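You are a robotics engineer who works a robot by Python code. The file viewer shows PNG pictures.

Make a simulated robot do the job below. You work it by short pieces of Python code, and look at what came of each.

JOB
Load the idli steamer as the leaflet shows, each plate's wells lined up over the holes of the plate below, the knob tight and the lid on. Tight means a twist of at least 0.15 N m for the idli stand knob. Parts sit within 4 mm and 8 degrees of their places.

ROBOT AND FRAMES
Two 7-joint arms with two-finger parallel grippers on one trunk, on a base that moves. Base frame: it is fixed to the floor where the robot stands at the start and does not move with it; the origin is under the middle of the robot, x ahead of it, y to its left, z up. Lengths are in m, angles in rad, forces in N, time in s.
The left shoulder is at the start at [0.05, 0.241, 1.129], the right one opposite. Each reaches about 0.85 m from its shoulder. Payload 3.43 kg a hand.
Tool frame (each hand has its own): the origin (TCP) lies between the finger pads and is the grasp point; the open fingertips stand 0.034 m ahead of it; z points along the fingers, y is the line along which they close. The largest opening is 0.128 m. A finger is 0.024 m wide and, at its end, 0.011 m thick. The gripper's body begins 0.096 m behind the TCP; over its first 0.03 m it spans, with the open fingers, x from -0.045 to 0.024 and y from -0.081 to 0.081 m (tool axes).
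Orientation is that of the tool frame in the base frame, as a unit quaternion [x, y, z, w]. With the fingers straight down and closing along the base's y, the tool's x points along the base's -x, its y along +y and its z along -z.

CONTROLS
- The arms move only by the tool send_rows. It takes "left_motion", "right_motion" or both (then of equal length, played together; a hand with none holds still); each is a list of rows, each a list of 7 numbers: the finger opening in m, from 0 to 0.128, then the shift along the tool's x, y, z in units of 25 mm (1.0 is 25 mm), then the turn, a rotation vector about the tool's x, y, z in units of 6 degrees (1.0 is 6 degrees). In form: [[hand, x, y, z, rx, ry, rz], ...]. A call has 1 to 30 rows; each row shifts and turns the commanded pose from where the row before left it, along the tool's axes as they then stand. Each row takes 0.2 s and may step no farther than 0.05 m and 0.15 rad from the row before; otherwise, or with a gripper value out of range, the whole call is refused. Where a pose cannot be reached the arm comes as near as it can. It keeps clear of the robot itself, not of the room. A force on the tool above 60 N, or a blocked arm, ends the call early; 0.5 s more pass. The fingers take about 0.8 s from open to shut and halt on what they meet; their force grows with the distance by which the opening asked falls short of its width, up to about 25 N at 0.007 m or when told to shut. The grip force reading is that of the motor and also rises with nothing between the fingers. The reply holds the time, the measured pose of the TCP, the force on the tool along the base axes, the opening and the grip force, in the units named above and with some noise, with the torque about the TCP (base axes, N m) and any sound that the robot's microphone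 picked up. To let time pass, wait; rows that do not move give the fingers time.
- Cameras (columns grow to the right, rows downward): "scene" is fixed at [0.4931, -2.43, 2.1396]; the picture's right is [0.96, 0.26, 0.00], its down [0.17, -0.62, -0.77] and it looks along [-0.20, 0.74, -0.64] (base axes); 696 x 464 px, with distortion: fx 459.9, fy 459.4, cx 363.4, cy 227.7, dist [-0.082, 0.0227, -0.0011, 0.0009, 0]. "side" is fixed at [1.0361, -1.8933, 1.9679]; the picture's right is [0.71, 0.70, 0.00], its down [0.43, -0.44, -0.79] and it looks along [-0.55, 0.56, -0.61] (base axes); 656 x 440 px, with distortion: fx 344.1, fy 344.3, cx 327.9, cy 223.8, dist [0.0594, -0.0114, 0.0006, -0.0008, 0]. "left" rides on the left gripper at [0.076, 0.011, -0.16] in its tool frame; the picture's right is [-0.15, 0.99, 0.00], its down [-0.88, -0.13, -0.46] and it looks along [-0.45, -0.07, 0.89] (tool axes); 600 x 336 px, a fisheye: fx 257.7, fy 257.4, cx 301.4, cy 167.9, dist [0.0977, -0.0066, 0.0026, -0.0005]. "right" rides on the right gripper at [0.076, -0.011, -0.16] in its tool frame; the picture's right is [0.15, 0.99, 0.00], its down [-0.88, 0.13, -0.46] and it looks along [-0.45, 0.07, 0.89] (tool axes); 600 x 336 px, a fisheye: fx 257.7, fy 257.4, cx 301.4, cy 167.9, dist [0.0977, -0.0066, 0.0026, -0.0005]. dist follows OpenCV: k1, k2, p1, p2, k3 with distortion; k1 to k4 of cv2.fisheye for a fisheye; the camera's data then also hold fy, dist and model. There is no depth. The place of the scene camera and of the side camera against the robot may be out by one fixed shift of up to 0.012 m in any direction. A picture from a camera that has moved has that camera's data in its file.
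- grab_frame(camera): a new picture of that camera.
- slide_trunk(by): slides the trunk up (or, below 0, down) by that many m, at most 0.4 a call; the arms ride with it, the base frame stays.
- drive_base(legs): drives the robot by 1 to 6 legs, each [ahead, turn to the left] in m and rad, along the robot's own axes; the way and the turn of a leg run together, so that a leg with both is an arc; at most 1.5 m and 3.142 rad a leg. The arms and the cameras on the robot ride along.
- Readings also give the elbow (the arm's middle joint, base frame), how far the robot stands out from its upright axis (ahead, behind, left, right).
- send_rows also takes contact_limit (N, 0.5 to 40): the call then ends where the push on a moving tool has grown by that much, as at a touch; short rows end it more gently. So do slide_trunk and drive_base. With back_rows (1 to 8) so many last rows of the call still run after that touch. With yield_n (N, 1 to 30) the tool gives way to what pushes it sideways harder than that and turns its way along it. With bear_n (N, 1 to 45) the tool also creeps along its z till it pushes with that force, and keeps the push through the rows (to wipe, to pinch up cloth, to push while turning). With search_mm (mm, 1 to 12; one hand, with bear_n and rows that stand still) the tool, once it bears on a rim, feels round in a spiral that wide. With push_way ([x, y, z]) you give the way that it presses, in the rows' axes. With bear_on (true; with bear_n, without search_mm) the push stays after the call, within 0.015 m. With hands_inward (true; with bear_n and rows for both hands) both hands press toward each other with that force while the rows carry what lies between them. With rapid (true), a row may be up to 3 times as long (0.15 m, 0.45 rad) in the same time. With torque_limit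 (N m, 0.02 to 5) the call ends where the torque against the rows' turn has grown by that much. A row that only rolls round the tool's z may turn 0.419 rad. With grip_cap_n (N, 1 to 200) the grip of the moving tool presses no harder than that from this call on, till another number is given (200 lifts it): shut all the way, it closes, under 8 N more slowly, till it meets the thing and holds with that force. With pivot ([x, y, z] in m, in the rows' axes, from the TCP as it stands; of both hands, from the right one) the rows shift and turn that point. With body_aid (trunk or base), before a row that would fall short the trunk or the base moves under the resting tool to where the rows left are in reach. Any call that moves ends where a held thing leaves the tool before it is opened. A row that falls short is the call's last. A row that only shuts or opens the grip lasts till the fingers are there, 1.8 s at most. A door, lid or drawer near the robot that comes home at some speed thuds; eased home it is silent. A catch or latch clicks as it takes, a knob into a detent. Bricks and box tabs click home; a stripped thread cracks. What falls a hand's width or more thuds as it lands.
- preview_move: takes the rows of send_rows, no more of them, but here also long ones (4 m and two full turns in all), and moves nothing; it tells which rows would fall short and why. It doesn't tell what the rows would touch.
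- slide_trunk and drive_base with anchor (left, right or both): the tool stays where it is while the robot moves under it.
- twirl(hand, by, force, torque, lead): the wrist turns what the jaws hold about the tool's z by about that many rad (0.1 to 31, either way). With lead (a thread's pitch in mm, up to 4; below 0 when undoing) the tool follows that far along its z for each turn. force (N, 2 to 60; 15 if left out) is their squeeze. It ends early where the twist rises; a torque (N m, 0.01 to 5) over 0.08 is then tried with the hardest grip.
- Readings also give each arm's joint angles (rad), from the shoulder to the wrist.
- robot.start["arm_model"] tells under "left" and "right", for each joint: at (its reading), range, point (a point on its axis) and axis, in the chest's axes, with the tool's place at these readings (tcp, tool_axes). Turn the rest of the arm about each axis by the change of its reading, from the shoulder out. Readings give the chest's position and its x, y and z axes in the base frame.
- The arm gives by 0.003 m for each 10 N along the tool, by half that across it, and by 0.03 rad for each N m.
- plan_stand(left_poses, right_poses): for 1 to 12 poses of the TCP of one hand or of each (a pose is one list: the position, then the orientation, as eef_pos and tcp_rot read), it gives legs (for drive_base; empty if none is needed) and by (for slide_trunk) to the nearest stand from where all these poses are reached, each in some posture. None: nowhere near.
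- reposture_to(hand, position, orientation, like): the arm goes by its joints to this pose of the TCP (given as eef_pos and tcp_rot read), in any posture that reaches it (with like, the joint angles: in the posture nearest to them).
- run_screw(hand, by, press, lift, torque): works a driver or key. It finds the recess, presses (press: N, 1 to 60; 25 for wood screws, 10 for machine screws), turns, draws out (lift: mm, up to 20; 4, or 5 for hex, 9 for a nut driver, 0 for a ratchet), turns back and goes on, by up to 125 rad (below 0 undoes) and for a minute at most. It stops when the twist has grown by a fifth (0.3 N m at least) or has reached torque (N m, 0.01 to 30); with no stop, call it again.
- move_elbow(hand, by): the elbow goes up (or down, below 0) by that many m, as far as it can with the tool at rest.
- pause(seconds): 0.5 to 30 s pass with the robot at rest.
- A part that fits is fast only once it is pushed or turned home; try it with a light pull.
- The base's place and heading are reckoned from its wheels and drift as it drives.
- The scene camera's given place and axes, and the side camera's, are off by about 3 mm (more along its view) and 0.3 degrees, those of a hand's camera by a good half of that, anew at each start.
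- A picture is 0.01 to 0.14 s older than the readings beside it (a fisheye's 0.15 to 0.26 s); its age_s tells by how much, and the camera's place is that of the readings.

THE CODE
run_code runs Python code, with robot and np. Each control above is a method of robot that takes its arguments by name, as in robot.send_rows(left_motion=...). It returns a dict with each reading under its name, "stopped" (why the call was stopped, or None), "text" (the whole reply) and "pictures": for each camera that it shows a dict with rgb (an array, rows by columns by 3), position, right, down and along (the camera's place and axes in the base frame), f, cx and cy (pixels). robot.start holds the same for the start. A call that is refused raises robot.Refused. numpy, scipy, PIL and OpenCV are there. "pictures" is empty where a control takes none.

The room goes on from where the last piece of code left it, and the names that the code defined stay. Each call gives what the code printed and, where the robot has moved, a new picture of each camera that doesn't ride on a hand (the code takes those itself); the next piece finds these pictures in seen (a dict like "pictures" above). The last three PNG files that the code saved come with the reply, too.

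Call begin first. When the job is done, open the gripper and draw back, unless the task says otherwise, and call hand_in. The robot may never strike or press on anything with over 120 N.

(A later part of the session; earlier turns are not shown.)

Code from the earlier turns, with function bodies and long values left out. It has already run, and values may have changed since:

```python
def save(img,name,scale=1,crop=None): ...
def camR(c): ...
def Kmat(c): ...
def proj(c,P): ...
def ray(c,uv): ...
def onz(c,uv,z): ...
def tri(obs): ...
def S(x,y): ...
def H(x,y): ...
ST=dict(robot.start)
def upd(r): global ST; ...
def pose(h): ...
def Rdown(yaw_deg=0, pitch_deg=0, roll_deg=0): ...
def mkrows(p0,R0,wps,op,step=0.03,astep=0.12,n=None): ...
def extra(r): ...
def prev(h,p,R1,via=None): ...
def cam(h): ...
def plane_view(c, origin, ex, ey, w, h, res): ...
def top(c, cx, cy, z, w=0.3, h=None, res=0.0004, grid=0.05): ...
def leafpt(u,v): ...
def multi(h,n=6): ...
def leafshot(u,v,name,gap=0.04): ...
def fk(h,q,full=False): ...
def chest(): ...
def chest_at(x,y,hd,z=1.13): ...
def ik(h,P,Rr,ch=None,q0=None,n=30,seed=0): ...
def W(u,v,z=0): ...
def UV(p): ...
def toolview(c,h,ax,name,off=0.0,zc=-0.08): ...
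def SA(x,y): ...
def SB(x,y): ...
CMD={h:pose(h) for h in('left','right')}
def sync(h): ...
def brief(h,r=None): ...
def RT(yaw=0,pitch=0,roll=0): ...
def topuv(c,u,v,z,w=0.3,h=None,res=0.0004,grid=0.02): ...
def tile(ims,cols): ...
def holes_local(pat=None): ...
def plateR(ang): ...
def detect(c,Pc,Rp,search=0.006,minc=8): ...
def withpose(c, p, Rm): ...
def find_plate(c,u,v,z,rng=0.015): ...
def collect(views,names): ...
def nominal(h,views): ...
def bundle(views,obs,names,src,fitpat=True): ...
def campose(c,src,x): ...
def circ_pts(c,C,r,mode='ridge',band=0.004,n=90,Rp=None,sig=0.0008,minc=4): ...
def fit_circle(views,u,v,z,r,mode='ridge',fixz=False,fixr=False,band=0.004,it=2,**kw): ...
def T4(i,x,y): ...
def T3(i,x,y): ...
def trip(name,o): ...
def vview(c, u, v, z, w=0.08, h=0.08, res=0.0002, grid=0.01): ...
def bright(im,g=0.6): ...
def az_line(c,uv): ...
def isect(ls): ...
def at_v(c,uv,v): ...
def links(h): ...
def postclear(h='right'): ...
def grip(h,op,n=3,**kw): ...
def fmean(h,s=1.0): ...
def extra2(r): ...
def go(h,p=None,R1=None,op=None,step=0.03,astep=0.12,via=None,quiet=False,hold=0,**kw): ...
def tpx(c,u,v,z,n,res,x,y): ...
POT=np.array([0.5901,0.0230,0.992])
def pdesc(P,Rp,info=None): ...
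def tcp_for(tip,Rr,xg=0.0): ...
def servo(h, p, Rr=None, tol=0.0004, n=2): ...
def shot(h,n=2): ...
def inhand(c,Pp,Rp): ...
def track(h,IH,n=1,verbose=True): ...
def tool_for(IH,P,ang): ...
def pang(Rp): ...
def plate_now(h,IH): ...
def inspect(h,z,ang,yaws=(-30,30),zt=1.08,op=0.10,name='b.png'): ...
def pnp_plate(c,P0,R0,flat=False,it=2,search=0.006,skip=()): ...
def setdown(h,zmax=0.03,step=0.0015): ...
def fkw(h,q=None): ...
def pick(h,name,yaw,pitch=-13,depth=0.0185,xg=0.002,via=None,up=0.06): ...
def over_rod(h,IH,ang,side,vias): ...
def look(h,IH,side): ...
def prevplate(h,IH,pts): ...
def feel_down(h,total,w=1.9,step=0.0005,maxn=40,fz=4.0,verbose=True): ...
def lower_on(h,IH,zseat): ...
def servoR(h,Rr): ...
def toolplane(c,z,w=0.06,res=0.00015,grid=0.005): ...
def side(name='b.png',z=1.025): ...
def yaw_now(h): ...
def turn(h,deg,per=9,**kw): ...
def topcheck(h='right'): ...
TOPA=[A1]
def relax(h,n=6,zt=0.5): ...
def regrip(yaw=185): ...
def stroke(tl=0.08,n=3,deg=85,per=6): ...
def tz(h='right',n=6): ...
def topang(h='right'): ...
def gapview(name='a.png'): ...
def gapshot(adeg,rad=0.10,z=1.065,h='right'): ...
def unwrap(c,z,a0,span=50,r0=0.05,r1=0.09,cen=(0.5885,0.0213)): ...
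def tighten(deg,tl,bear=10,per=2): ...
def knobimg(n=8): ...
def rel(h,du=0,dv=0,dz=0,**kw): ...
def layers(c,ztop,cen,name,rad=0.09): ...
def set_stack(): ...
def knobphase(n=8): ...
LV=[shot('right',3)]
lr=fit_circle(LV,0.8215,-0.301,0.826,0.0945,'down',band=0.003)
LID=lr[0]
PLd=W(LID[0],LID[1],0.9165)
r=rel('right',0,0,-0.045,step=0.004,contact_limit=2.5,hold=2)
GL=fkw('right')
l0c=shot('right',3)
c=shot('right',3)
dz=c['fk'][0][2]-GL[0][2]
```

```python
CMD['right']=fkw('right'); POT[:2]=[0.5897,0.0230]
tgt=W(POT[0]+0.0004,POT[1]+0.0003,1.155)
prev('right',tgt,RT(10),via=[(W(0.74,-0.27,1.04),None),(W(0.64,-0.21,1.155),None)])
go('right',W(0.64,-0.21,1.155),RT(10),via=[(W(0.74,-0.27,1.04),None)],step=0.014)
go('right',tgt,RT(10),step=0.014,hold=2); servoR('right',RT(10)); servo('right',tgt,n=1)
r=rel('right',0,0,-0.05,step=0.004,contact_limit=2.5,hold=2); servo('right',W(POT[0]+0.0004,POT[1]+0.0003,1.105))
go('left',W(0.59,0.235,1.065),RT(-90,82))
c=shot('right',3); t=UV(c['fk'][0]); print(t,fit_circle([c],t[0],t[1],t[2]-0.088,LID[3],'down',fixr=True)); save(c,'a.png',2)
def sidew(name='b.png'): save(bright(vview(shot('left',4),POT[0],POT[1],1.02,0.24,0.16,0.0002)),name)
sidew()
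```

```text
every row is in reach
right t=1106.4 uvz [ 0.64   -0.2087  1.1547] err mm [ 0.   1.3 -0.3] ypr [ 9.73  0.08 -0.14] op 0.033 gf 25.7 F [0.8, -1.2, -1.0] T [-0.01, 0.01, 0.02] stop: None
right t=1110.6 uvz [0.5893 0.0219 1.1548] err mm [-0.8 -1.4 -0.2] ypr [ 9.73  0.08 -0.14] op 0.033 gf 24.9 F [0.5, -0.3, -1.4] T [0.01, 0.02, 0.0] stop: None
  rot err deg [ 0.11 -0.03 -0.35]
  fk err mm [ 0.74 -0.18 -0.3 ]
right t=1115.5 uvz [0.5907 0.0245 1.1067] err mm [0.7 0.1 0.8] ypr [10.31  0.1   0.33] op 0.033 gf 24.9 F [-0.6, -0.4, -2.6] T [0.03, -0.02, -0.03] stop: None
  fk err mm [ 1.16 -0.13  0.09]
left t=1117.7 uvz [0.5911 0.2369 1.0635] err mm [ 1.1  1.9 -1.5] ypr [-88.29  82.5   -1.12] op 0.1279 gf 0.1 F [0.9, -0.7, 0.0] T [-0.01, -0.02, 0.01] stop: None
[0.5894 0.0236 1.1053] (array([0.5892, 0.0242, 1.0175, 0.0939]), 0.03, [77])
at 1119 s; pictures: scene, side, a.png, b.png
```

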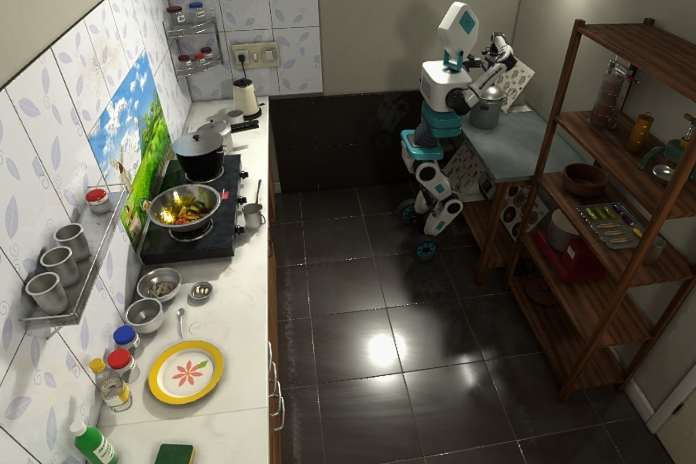

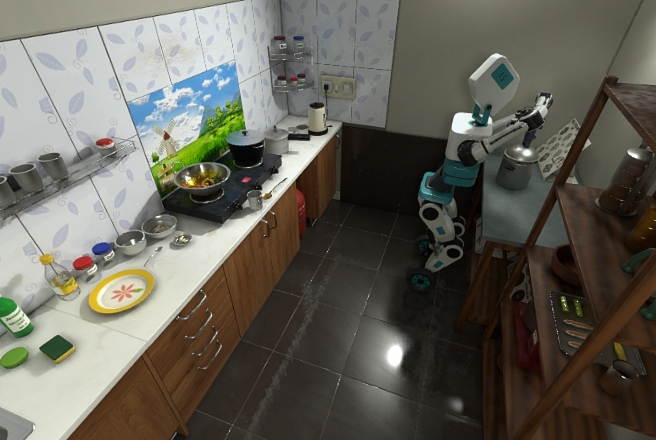

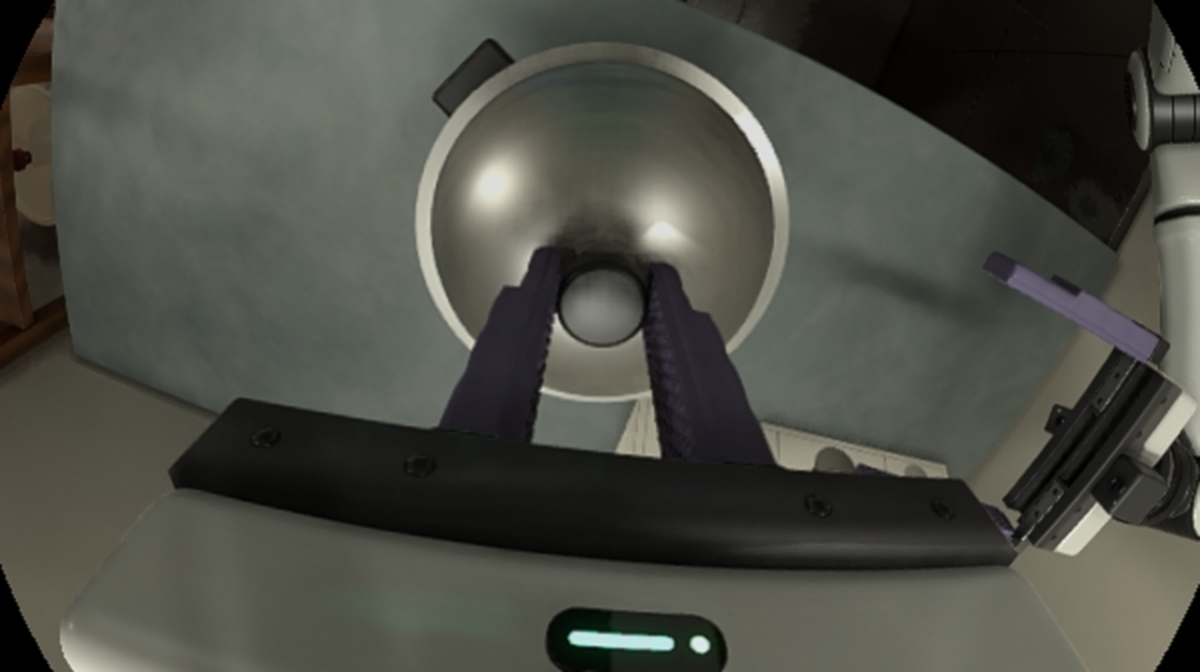

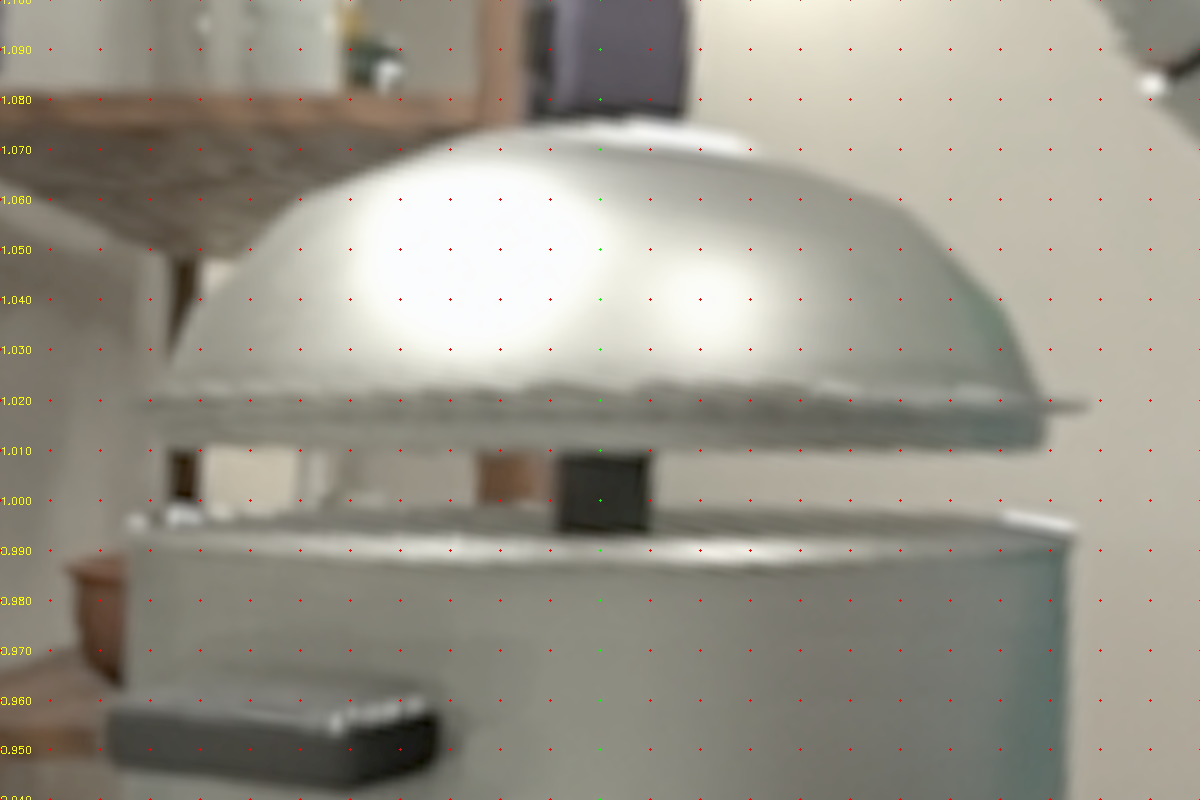

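```python
print(brief('right'))
print(UV(fkw('right')[0]), UV(CMD['right'][0]))
```

```text
right t=1118.7 uvz [0.5893 0.023  1.1053] err mm [-1.3 -1.2  0.8] ypr [10.31  0.1   0.33] op 0.033 gf 25.3 F [0.6, 0.3, -1.6] T [-0.01, 0.0, 0.0] stop: None
None
[0.5894 0.0236 1.1053] [0.5906 0.0242 1.1045]
at 1119 s; pictures: none, as the robot has not moved
```

```python
r=rel('right',0.0008,-0.001,0,hold=2)
r=rel('right',0,0,-0.008,step=0.002,contact_limit=2.5)
print(UV(fkw('right')[0]), fmean('right',0.8))
sidew('b.png')
c=shot('right',3)
save(c['rgb'],'a.png',2)
```

```text
right t=1119.4 uvz [0.5909 0.0228 1.1049] err mm [-0.4 -0.4  0.4] ypr [10.31  0.1   0.33] op 0.033 gf 24.8 F [0.1, 0.3, -1.4] T [0.01, 0.0, -0.02] stop: None
right t=1120.5 uvz [0.59   0.0233 1.0963] err mm [-1.3  0.1 -0.2] ypr [10.31  0.1   0.33] op 0.033 gf 24.9 F [0.9, 0.2, -1.4] T [0.01, -0.02, 0.01] stop: None
[0.5904 0.022  1.0965] (array([-0.02, -0.14, -1.65]), array([-0.004, -0.009, -0.01 ]))
at 1122 s; pictures: scene, side, b.png, a.png
```

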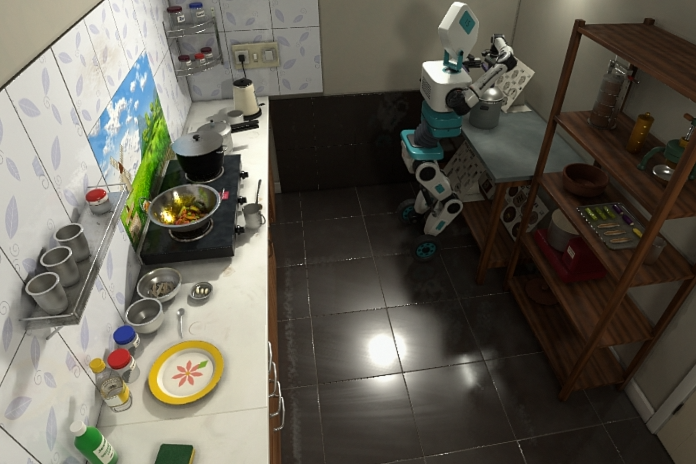

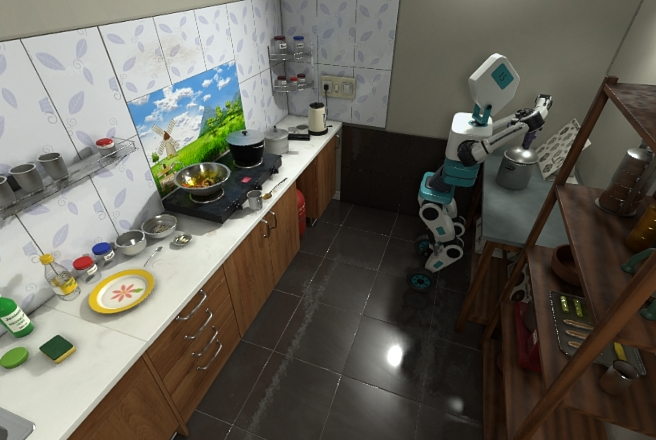

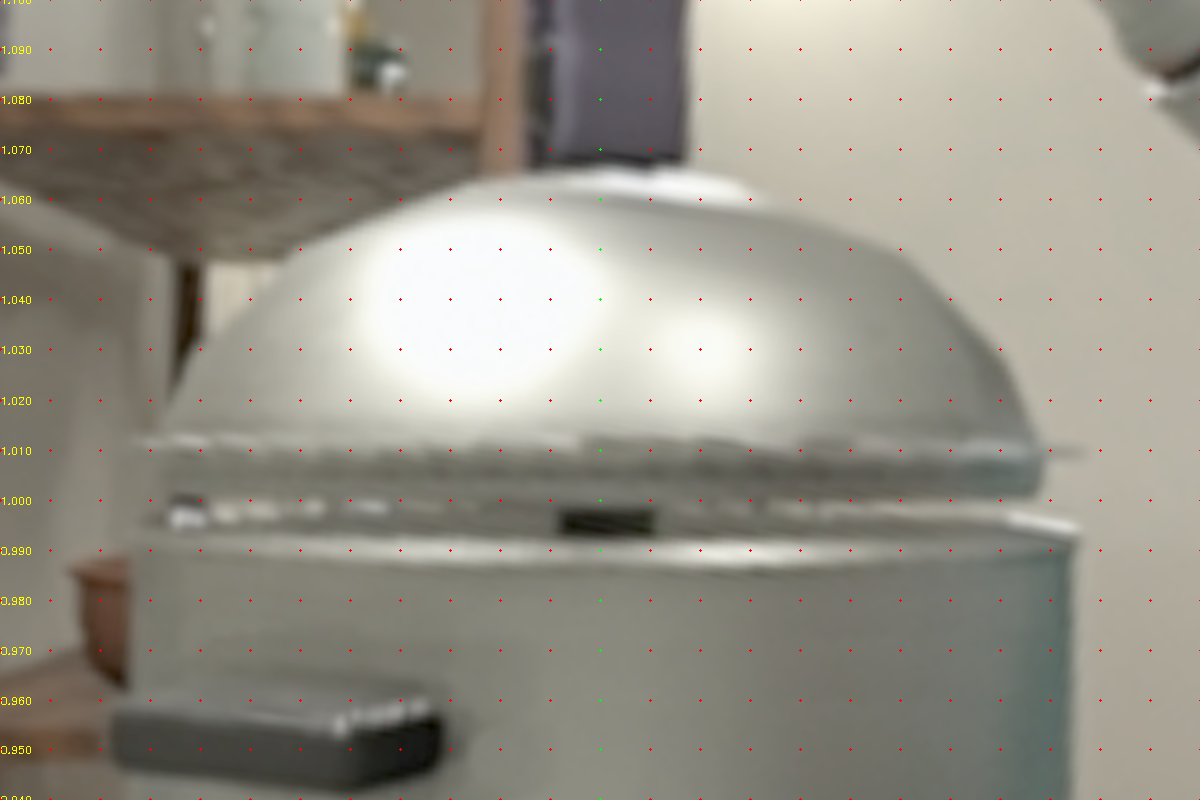

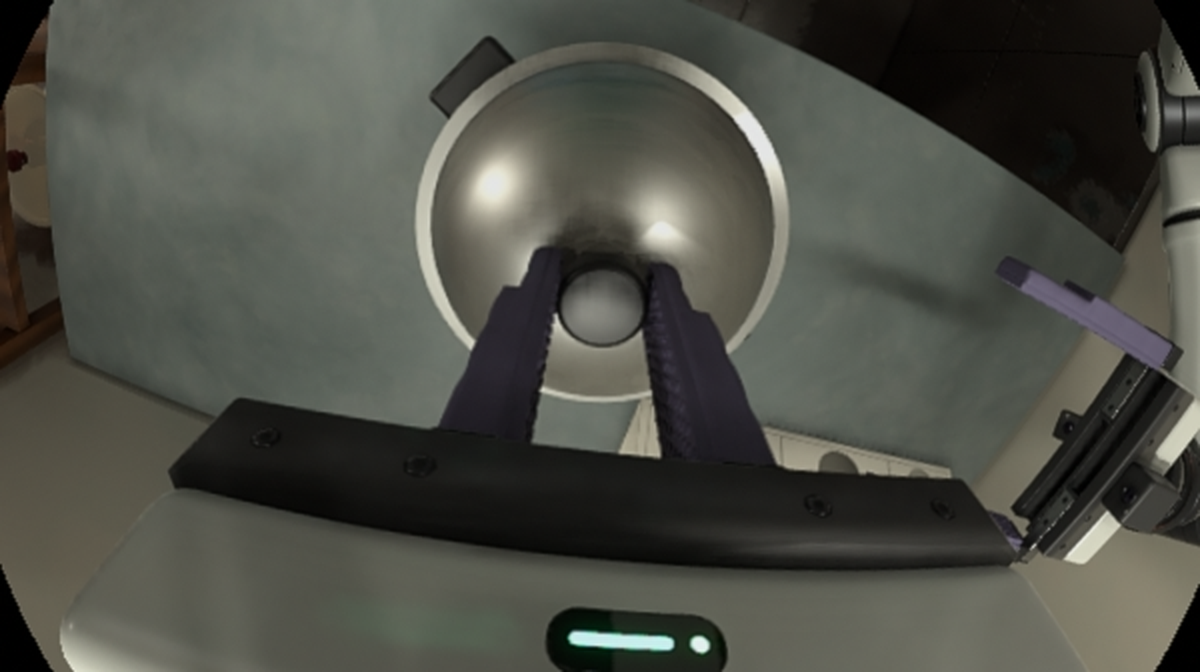

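```python
r=rel('right',0.0003,0.0002,-0.018,step=0.001,contact_limit=2.5)
print(r['text'][:600])
print(UV(fkw('right')[0]), fmean('right',0.8))
sidew('b.png')
```

```text
> stopped in row 18 (right hand): the force on the tool changed by as much as was asked; the commanded pose now lies on the row's line, as far along as the tool got
right t=1126.4 uvz [0.5918 0.0231 1.0843] err mm [ 0.3 -0.2 -0.1] ypr [10.31  0.1   0.33] op 0.033 gf 25.8 F [-0.2, -0.2, -2.0] T [0.01, 0.03, -0.03] stop: stopped in row 18 (right hand): the force on the tool changed by as much as was asked; the commanded pose now lies on the row's line, as far along as the tool got
clock: 1126.4
left_eef_pos: [0.4386, 0.4616, 1.0637]
left_tcp_rot: [0.403, 0.635, -0.354, 0.555]
left_ft_force: [0.9, 0.3, -0.7]
left_ft_torque: [0.01, -0.01, -0.05]
left_opening: 0.1279
left_finger_force: 0.0
left_joint angles: [0.162, 0.953, 0.38, 1.644, 2.44, -1.782, -1.072]
left_elbow: [0.1269, 0.5069, 0.9606]
right_eef_pos: [0.5285, 0.2674, 1.0843]
right_tcp_rot: [-0.3, 0.954, 0.003, 0.0]
right_ft_force: [-0.2, -0.2, -2.0]
right_ft_torque: [0.01, 0.03, -0.03]
right_opening: 0.033
right_finger_force: 25.8
right_joint angles: [2.241, -0.133, -1.709, 1.314, 2.269, -1.538, 1.204]
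right_elbow:
[0.5901 0.0231 1.0844] (array([-0.17, -0.01, -1.86]), array([ 0.013,  0.005, -0.03 ]))
at 1128 s; pictures: scene, side, b.png
```

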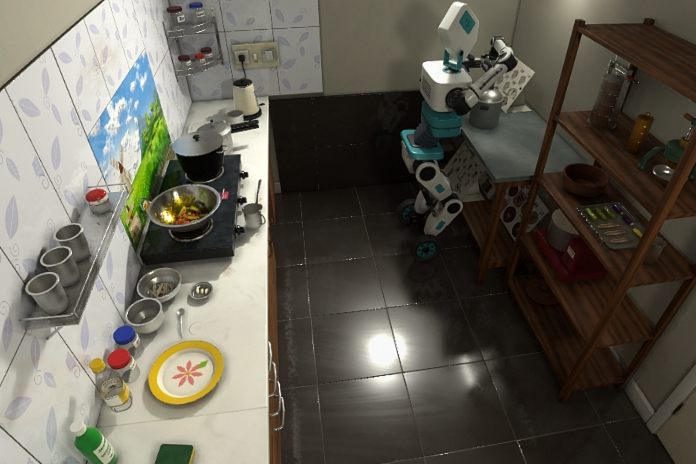

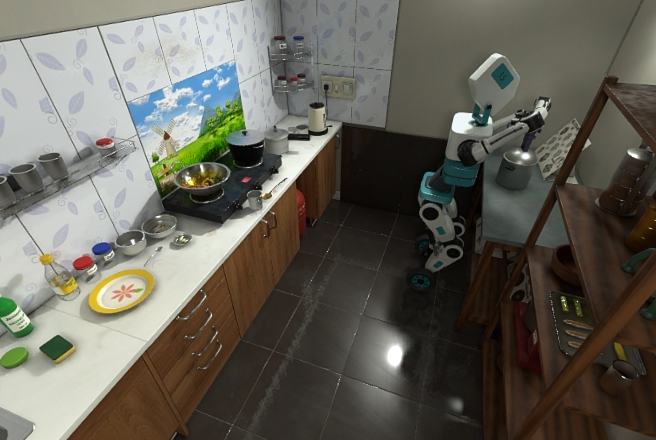

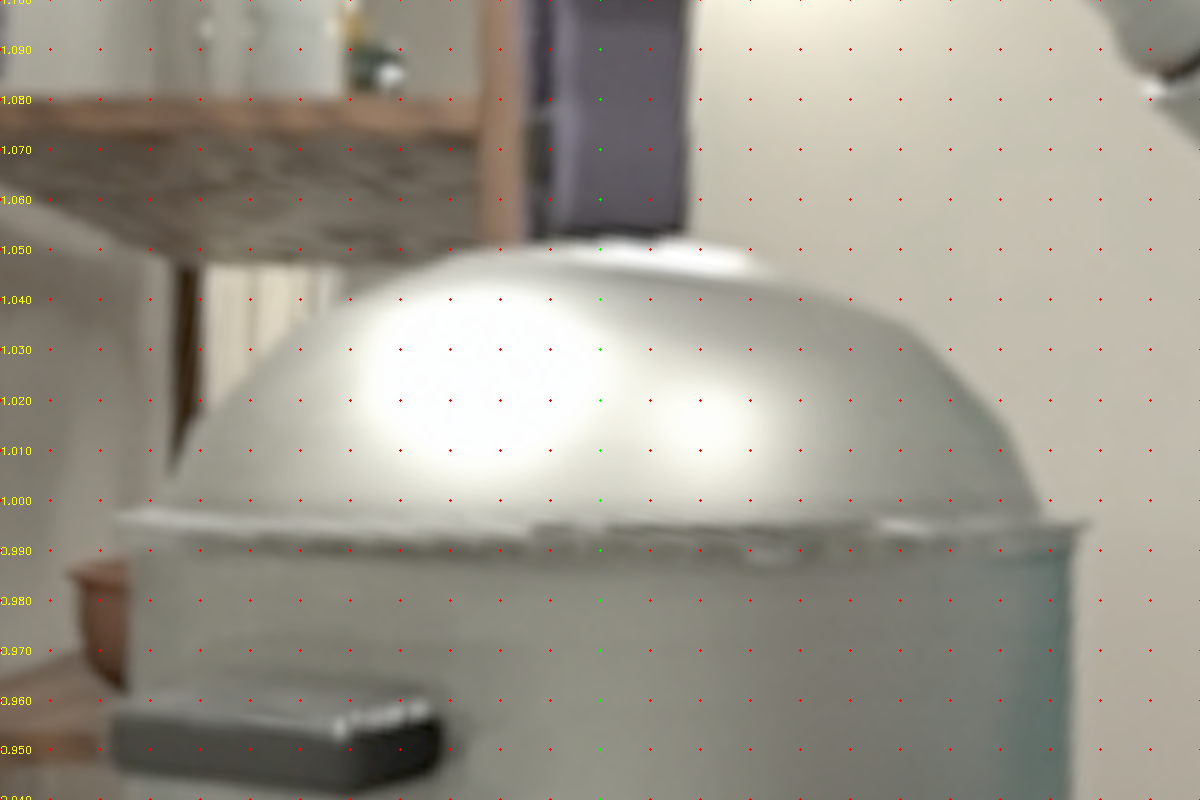

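```python
ok=feel_down('right',0.005,w=1.75,maxn=14,fz=5.0)
print(ok, UV(fkw('right')[0]), UV(CMD['right'][0]))
sidew('b.png')
```

```text
F [ 0.2  -0.2  -1.83] fk [0.5901 0.0231 1.0844]
   F [-0.12  0.   -1.09] fk [0.5905 0.023  1.0844]
   F [ 0.44  0.31 -0.2 ] fk [0.5903 0.022  1.0843]
   F [-0.04  1.    0.14] fk [0.5911 0.0225 1.0839]
   F [-0.44  0.65  0.51] fk [0.5911 0.0225 1.0839]
   F [1.53 0.05 2.3 ] fk [0.5903 0.0223 1.0834]
   F [ 0.07 -1.72  2.75] fk [0.5903 0.0229 1.0833]
   F [ 0.25 -1.84  2.95] fk [0.5903 0.0229 1.0833]
   F [-0.96  1.05  2.48] fk [0.5908 0.0225 1.0834]
   F [-1.05  0.45  2.88] fk [0.5908 0.0225 1.0834]
   F [1.07 0.81 2.81] fk [0.5906 0.0227 1.0837]
   F [-0.97  0.35  2.56] fk [0.591  0.0226 1.0837]
   F [-1.    0.86  2.98] fk [0.591  0.0226 1.0837]
   F [0.64 0.04 2.91] fk [0.591  0.0226 1.0837]
False [0.591  0.0226 1.0837] [0.5913 0.0238 1.0824]
at 1144 s; pictures: scene, side, b.png
```

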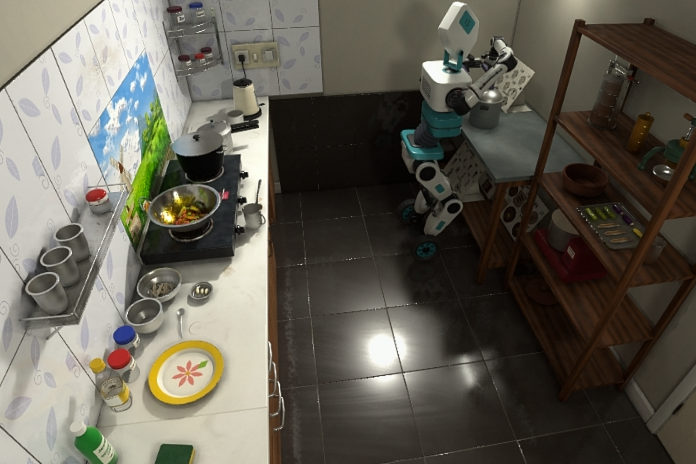

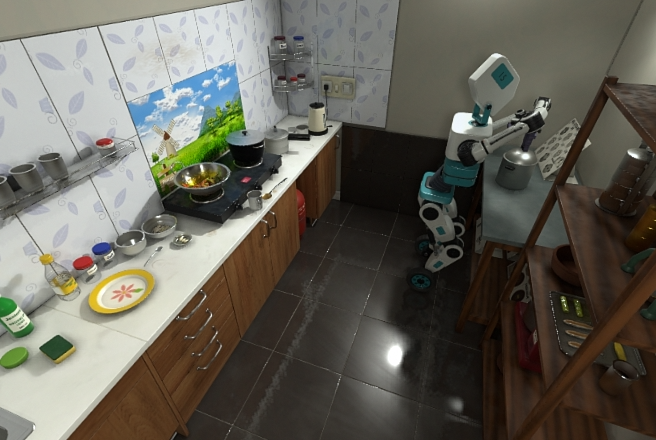

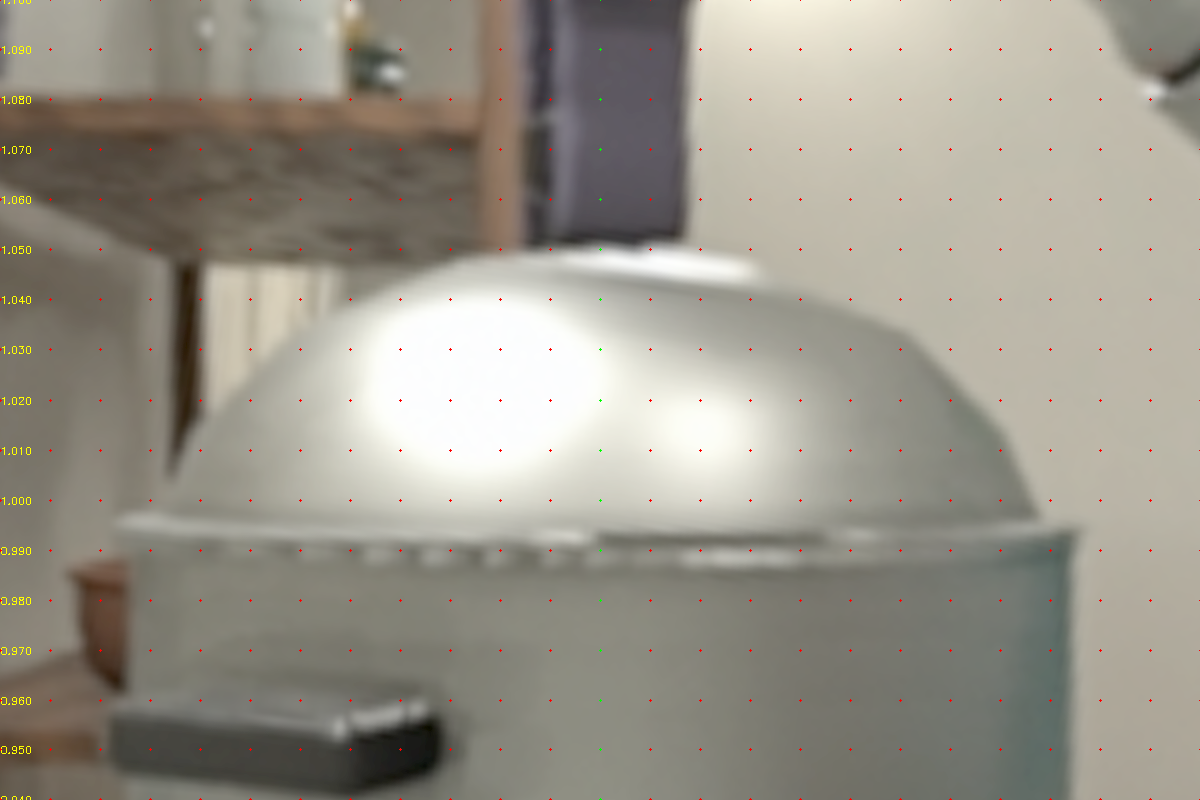

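```python
z0=UV(fkw('right')[0])
r=upd(robot.send_rows(right_motion=[[0,0,0,0,0,0,0]]*10,bear_n=12))
print(r['text'][:300]); extra2(r); brief('right')
print({k:r[k] for k in r if 'sound' in k or 'heard' in k})
print(z0, UV(fkw('right')[0]), fmean('right',0.6))
sidew('b.png')
```

```text
clock: 1146.0
left_eef_pos: [0.4375, 0.4623, 1.0637]
left_tcp_rot: [0.404, 0.635, -0.354, 0.555]
left_ft_force: [0.1, -0.3, 0.0]
left_mean force: [0.03, -0.03, 0.05]
left_ft_torque: [-0.02, 0.01, -0.05]
left_opening: 0.1279
left_finger_force: 0.1
left_joint angles: [0.162, 0.953, 0.38, 1.644, 2.44, 
right t=1146.0 uvz [0.5905 0.0217 1.0829] err mm [-0.8 -2.1  0.5] ypr [10.42  0.03  0.11] op 0.033 gf 25.5 F [0.7, 0.7, 9.5] T [-0.19, -0.04, 0.01] stop: None
{}
[0.591  0.0226 1.0837] [0.5906 0.0225 1.0835] (array([ 0.83, -0.13,  8.93]), array([-0.217,  0.055,  0.07 ]))
at 1147 s; pictures: scene, side, b.png
```

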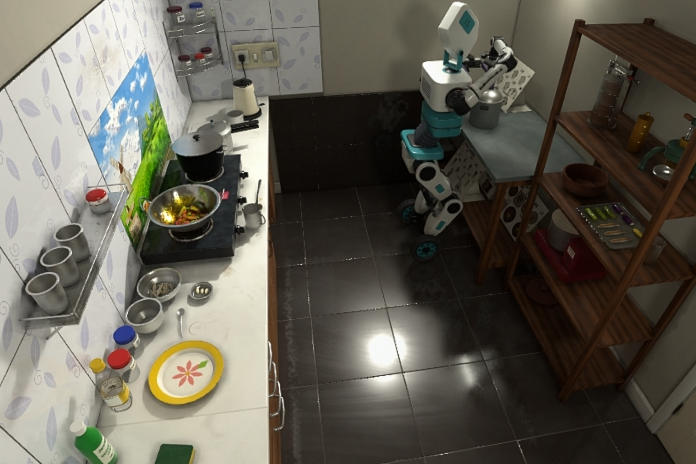

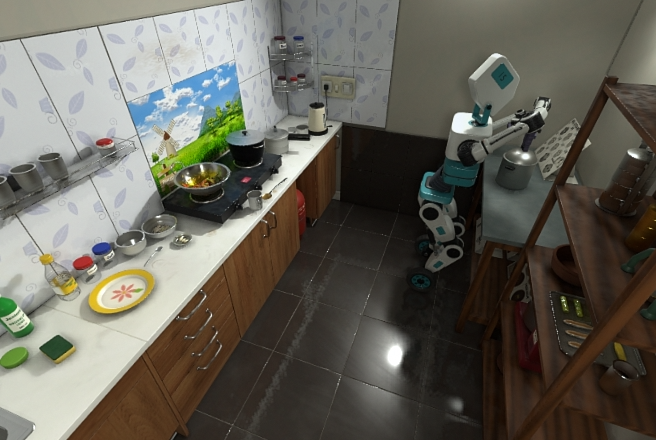

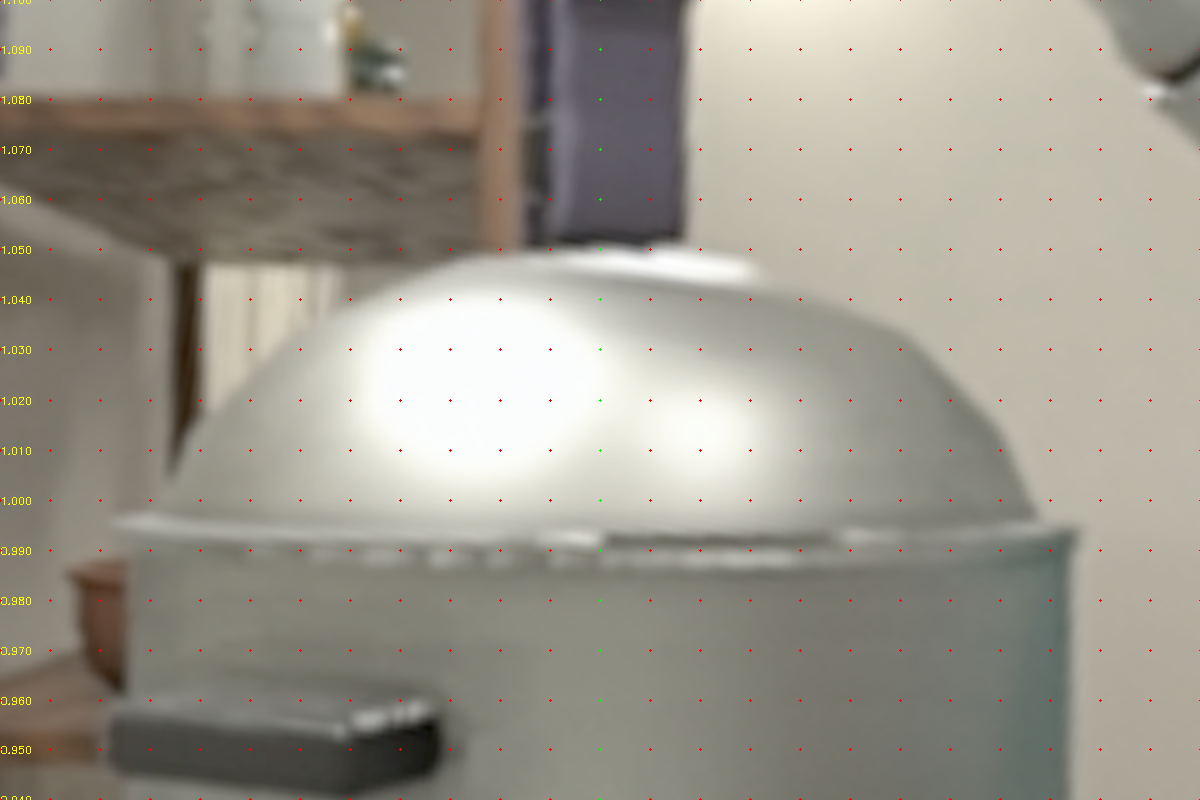

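```python
for i in range(6):
    F,T=fmean('right',0.6); print(F,T)
    if F[2]<1.0: break
    upd(robot.send_rows(right_motion=[[0,0,0,-0.0008/0.025,0,0,0],[0,0,0,0,0,0,0]]))
CMD['right']=fkw('right')
grip('right',0.04,3)
grip('right',0.055,3)
print(fmean('right',0.6))
CMD['right']=fkw('right')
rel('right',0,0,0.02,step=0.004)
rel('right',0,0,0.05,step=0.012)
grip('right',0.128,4)
c=shot('right',4)
save(c['rgb'],'a.png',2)
print(fit_circle([c],0.59,0.023,0.996,0.0939,'down',fixr=True))
sidew('b.png')
```

```text
[0.86 0.33 8.95] [-0.202  0.015  0.   ]
[-1.55 -1.83  9.31] [-0.18   0.016  0.01 ]
[ 0.13 -1.73  6.63] [-0.206  0.006  0.   ]
[0.83 0.73 4.92] [-0.183 -0.015  0.02 ]
[0.58 0.11 4.66] [-0.13   0.004  0.04 ]
[0.85 0.53 2.41] [-0.125 -0.009  0.07 ]
right t=1154.7 uvz [0.5904 0.0218 1.0829] err mm [ 0.6 -0.7 -1.3] ypr [10.2   0.14  0.08] op 0.0399 gf 0.6 F [0.9, -1.3, 2.1] T [-0.05, -0.04, 0.0] stop: None
right t=1155.9 uvz [0.5902 0.0218 1.083 ] err mm [ 0.4 -0.7 -1.2] ypr [10.2   0.14  0.08] op 0.0549 gf 0.1 F [0.1, -0.4, 1.3] T [0.01, -0.01, -0.01] stop: None
(array([-0.16,  0.36,  0.15]), array([-0.027, -0.01 ,  0.04 ]))
right t=1157.9 uvz [0.5911 0.0231 1.1036] err mm [ 0.6  0.6 -0.7] ypr [10.2   0.03  0.11] op 0.0549 gf 0.0 F [0.1, 0.6, -0.7] T [-0.01, 0.0, 0.02] stop: None
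right t=1159.3 uvz [0.591  0.0222 1.1537] err mm [ 0.5 -0.4 -0.6] ypr [10.42 -0.    0.  ] op 0.0549 gf 0.1 F [0.1, 0.3, 0.7] T [0.03, -0.01, 0.01] stop: None
right t=1161.1 uvz [0.591  0.0222 1.1536] err mm [ 0.5 -0.4 -0.7] ypr [10.42 -0.    0.  ] op 0.1281 gf 0.0 F [-0.6, -0.1, 0.6] T [-0.04, 0.01, 0.01] stop: None
(array([0.5903, 0.0218, 0.9966, 0.0939]), 0.15, [90])
at 1162 s; pictures: scene, side, a.png, b.png
```

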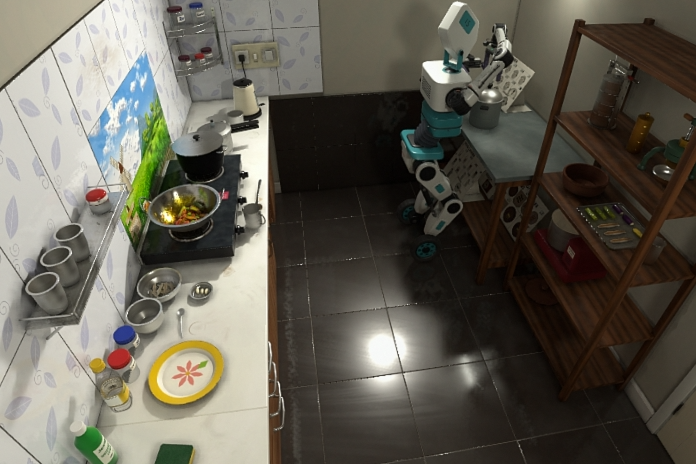

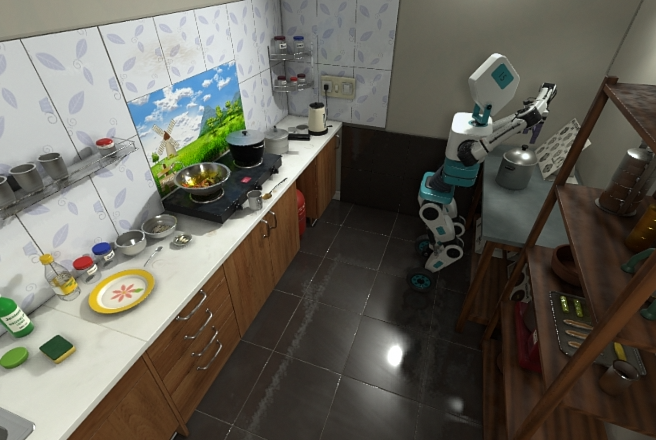

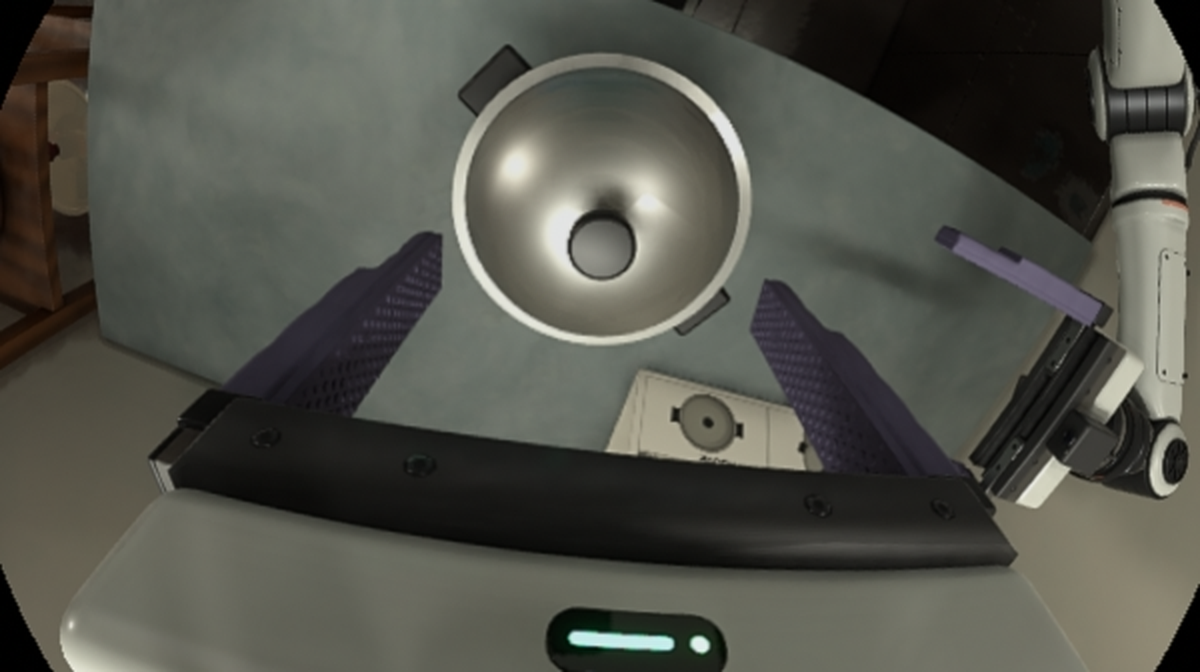

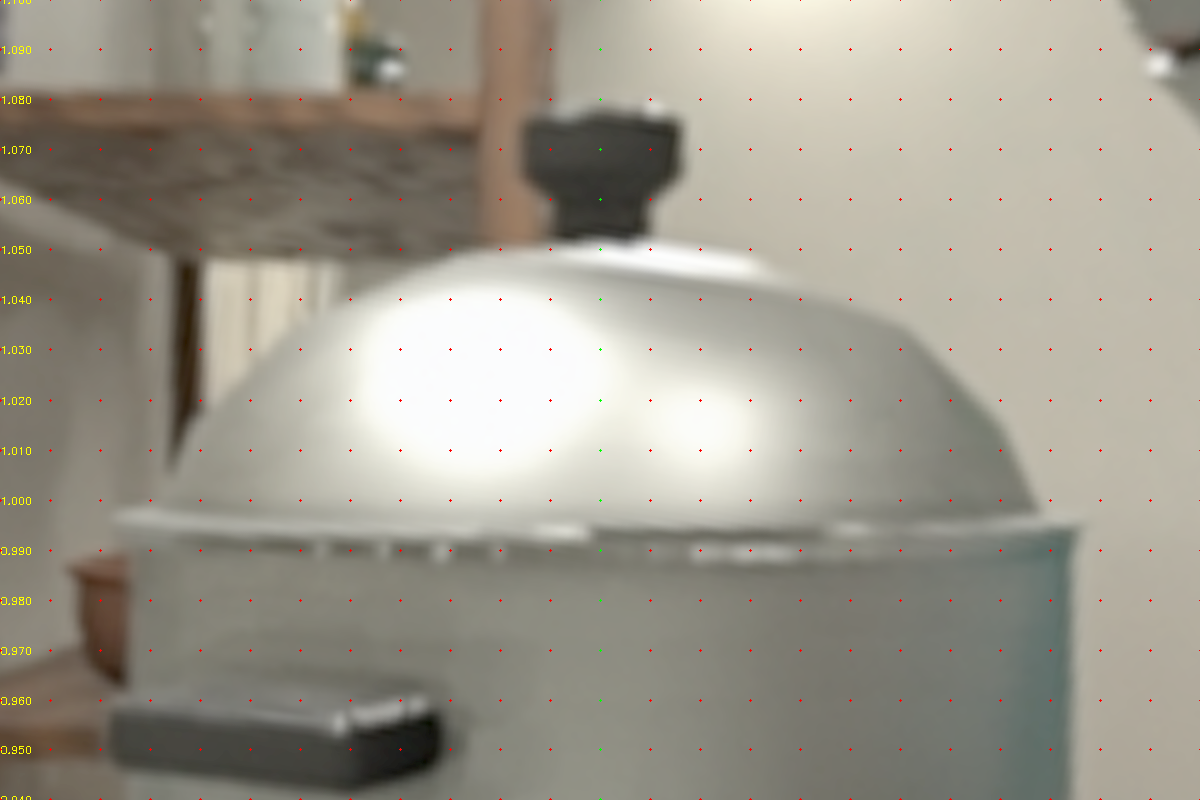

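```python
print(prev('right',W(0.52,-0.22,1.17),RT(10),[(W(0.59,0.022,1.18),None)]))
print(prev('left',W(0.55,0.29,1.17),RT(-90,60),None))
```

```text
every row is in reach
{'stopped': None, 'text': 'every row is in reach', 'every row is in reach': '', 'pictures': {}}
every row is in reach
{'stopped': None, 'text': 'every row is in reach', 'every row is in reach': '', 'pictures': {}}
at 1162 s; pictures: scene, side
```

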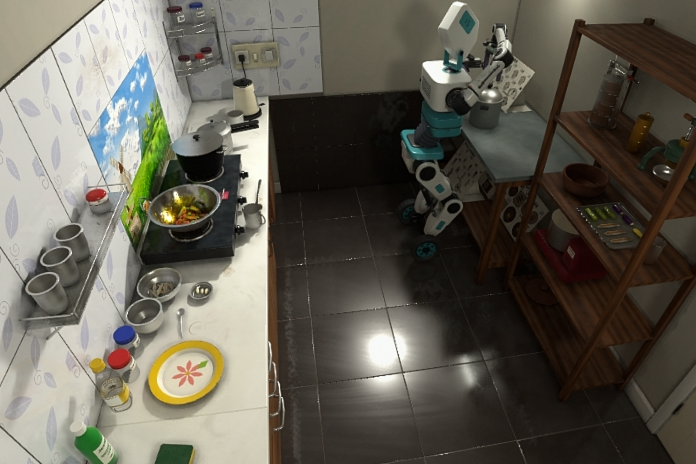

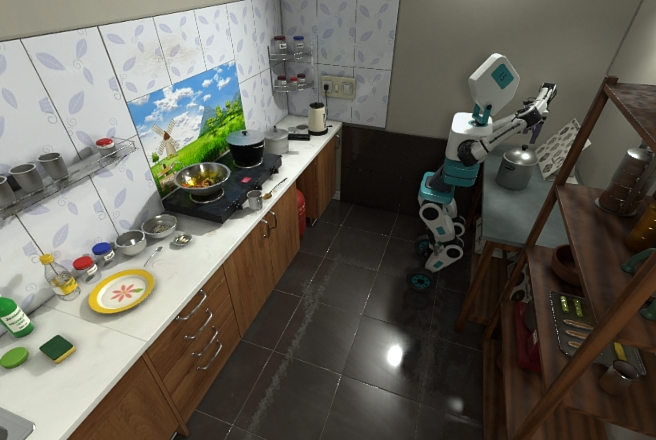

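```python
go('right',W(0.54,-0.22,1.17),RT(10),via=[(W(0.59,0.022,1.18),None)],step=0.02,op=0.128)
p=prev('left',W(0.57,0.25,1.16),RT(-90,45),None)
if 'every row is in reach' in p['text']:
    go('left',W(0.57,0.25,1.16),RT(-90,45),step=0.012,astep=0.07,op=0.128,contact_limit=10)
upd(robot.pause(seconds=2))
cl=shot('left',4); cr=shot('right',4)
save(cl['rgb'],'a.png',2); save(cr['rgb'],'b.png',2)
brief('left'); brief('right')
```

```text
right t=1165.6 uvz [ 0.5402 -0.2192  1.1685] err mm [ 0.2  0.8 -1.5] ypr [ 9.84 -0.12  0.4 ] op 0.1281 gf 0.1 F [-0.2, 0.0, 0.2] T [0.02, 0.02, 0.0] stop: None
every row is in reach
left t=1170.0 uvz [0.5696 0.2518 1.1585] err mm [-0.4  1.8 -1.5] ypr [-89.35  45.29  -0.27] op 0.1279 gf 0.0 F [0.4, 0.6, 0.3] T [0.02, -0.01, 0.0] stop: None
left t=1173.0 uvz [0.5698 0.2517 1.1584] err mm [-0.2  1.7 -1.6] ypr [-89.15  45.27  -0.36] op 0.1279 gf 0.0 F [-0.1, -0.4, 0.6] T [0.02, -0.02, 0.01] stop: None
right t=1173.0 uvz [ 0.5409 -0.2201  1.1683] err mm [ 0.9 -0.1 -1.7] ypr [ 9.84 -0.15  0.29] op 0.1281 gf 0.0 F [-0.3, 0.1, 0.6] T [0.01, 0.03, 0.0] stop: None
at 1173 s; pictures: scene, side, a.png, b.png
```

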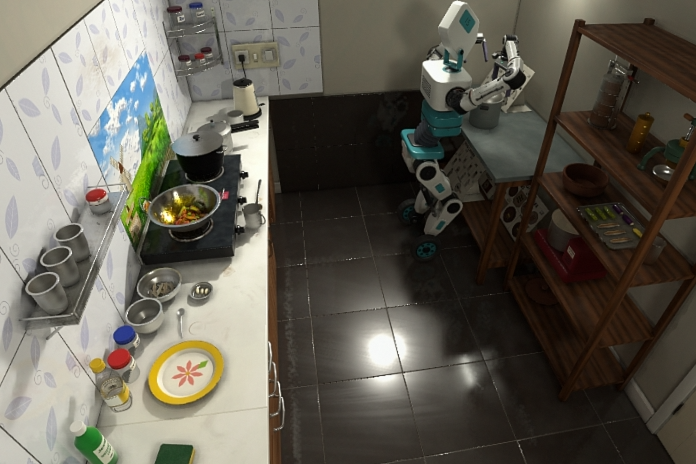

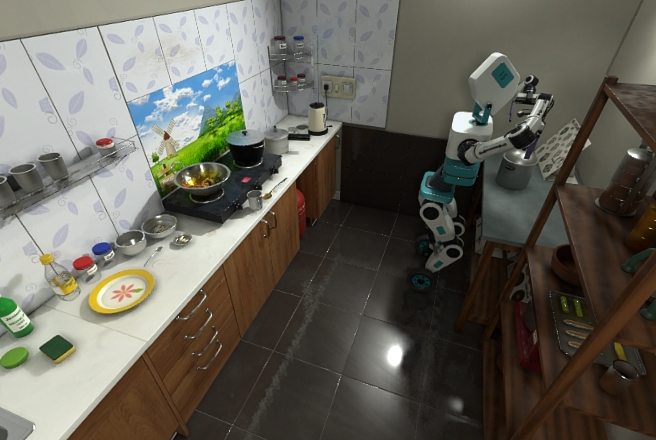

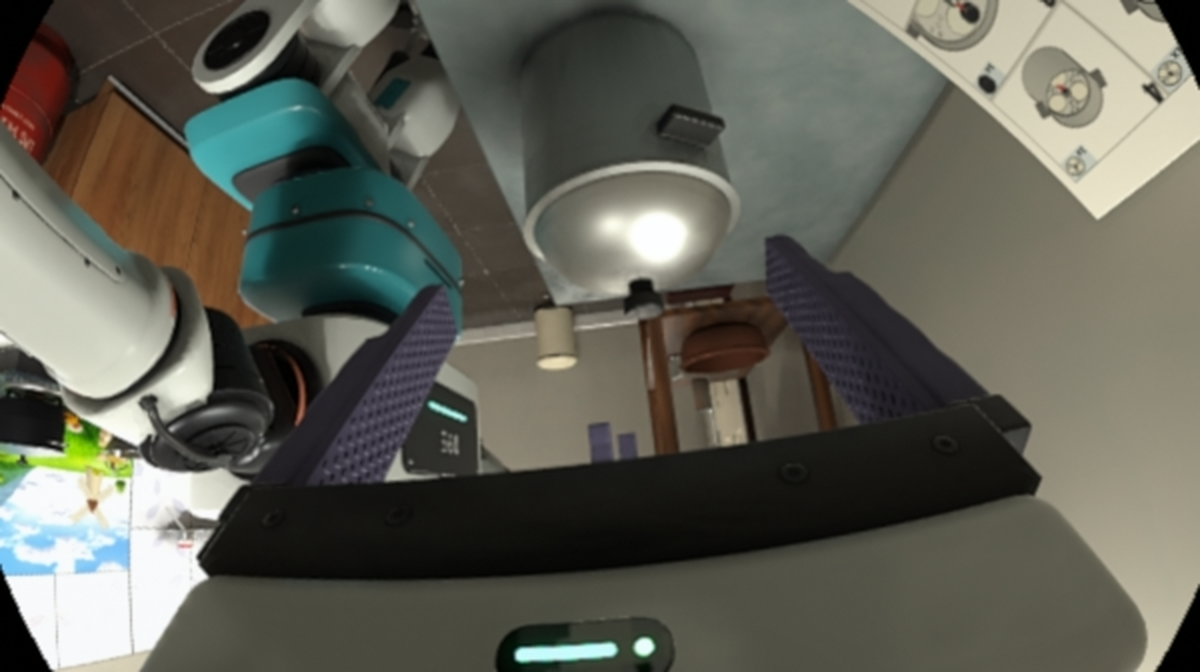

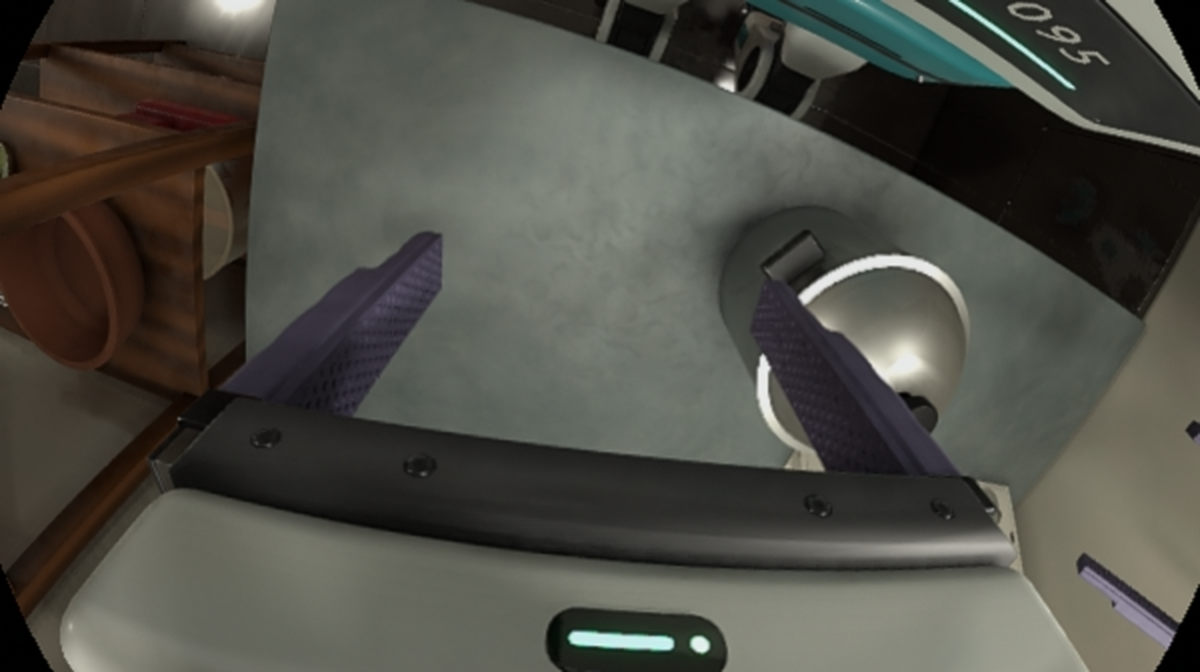

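Request:
hand_in()

```text
Handed in.
```

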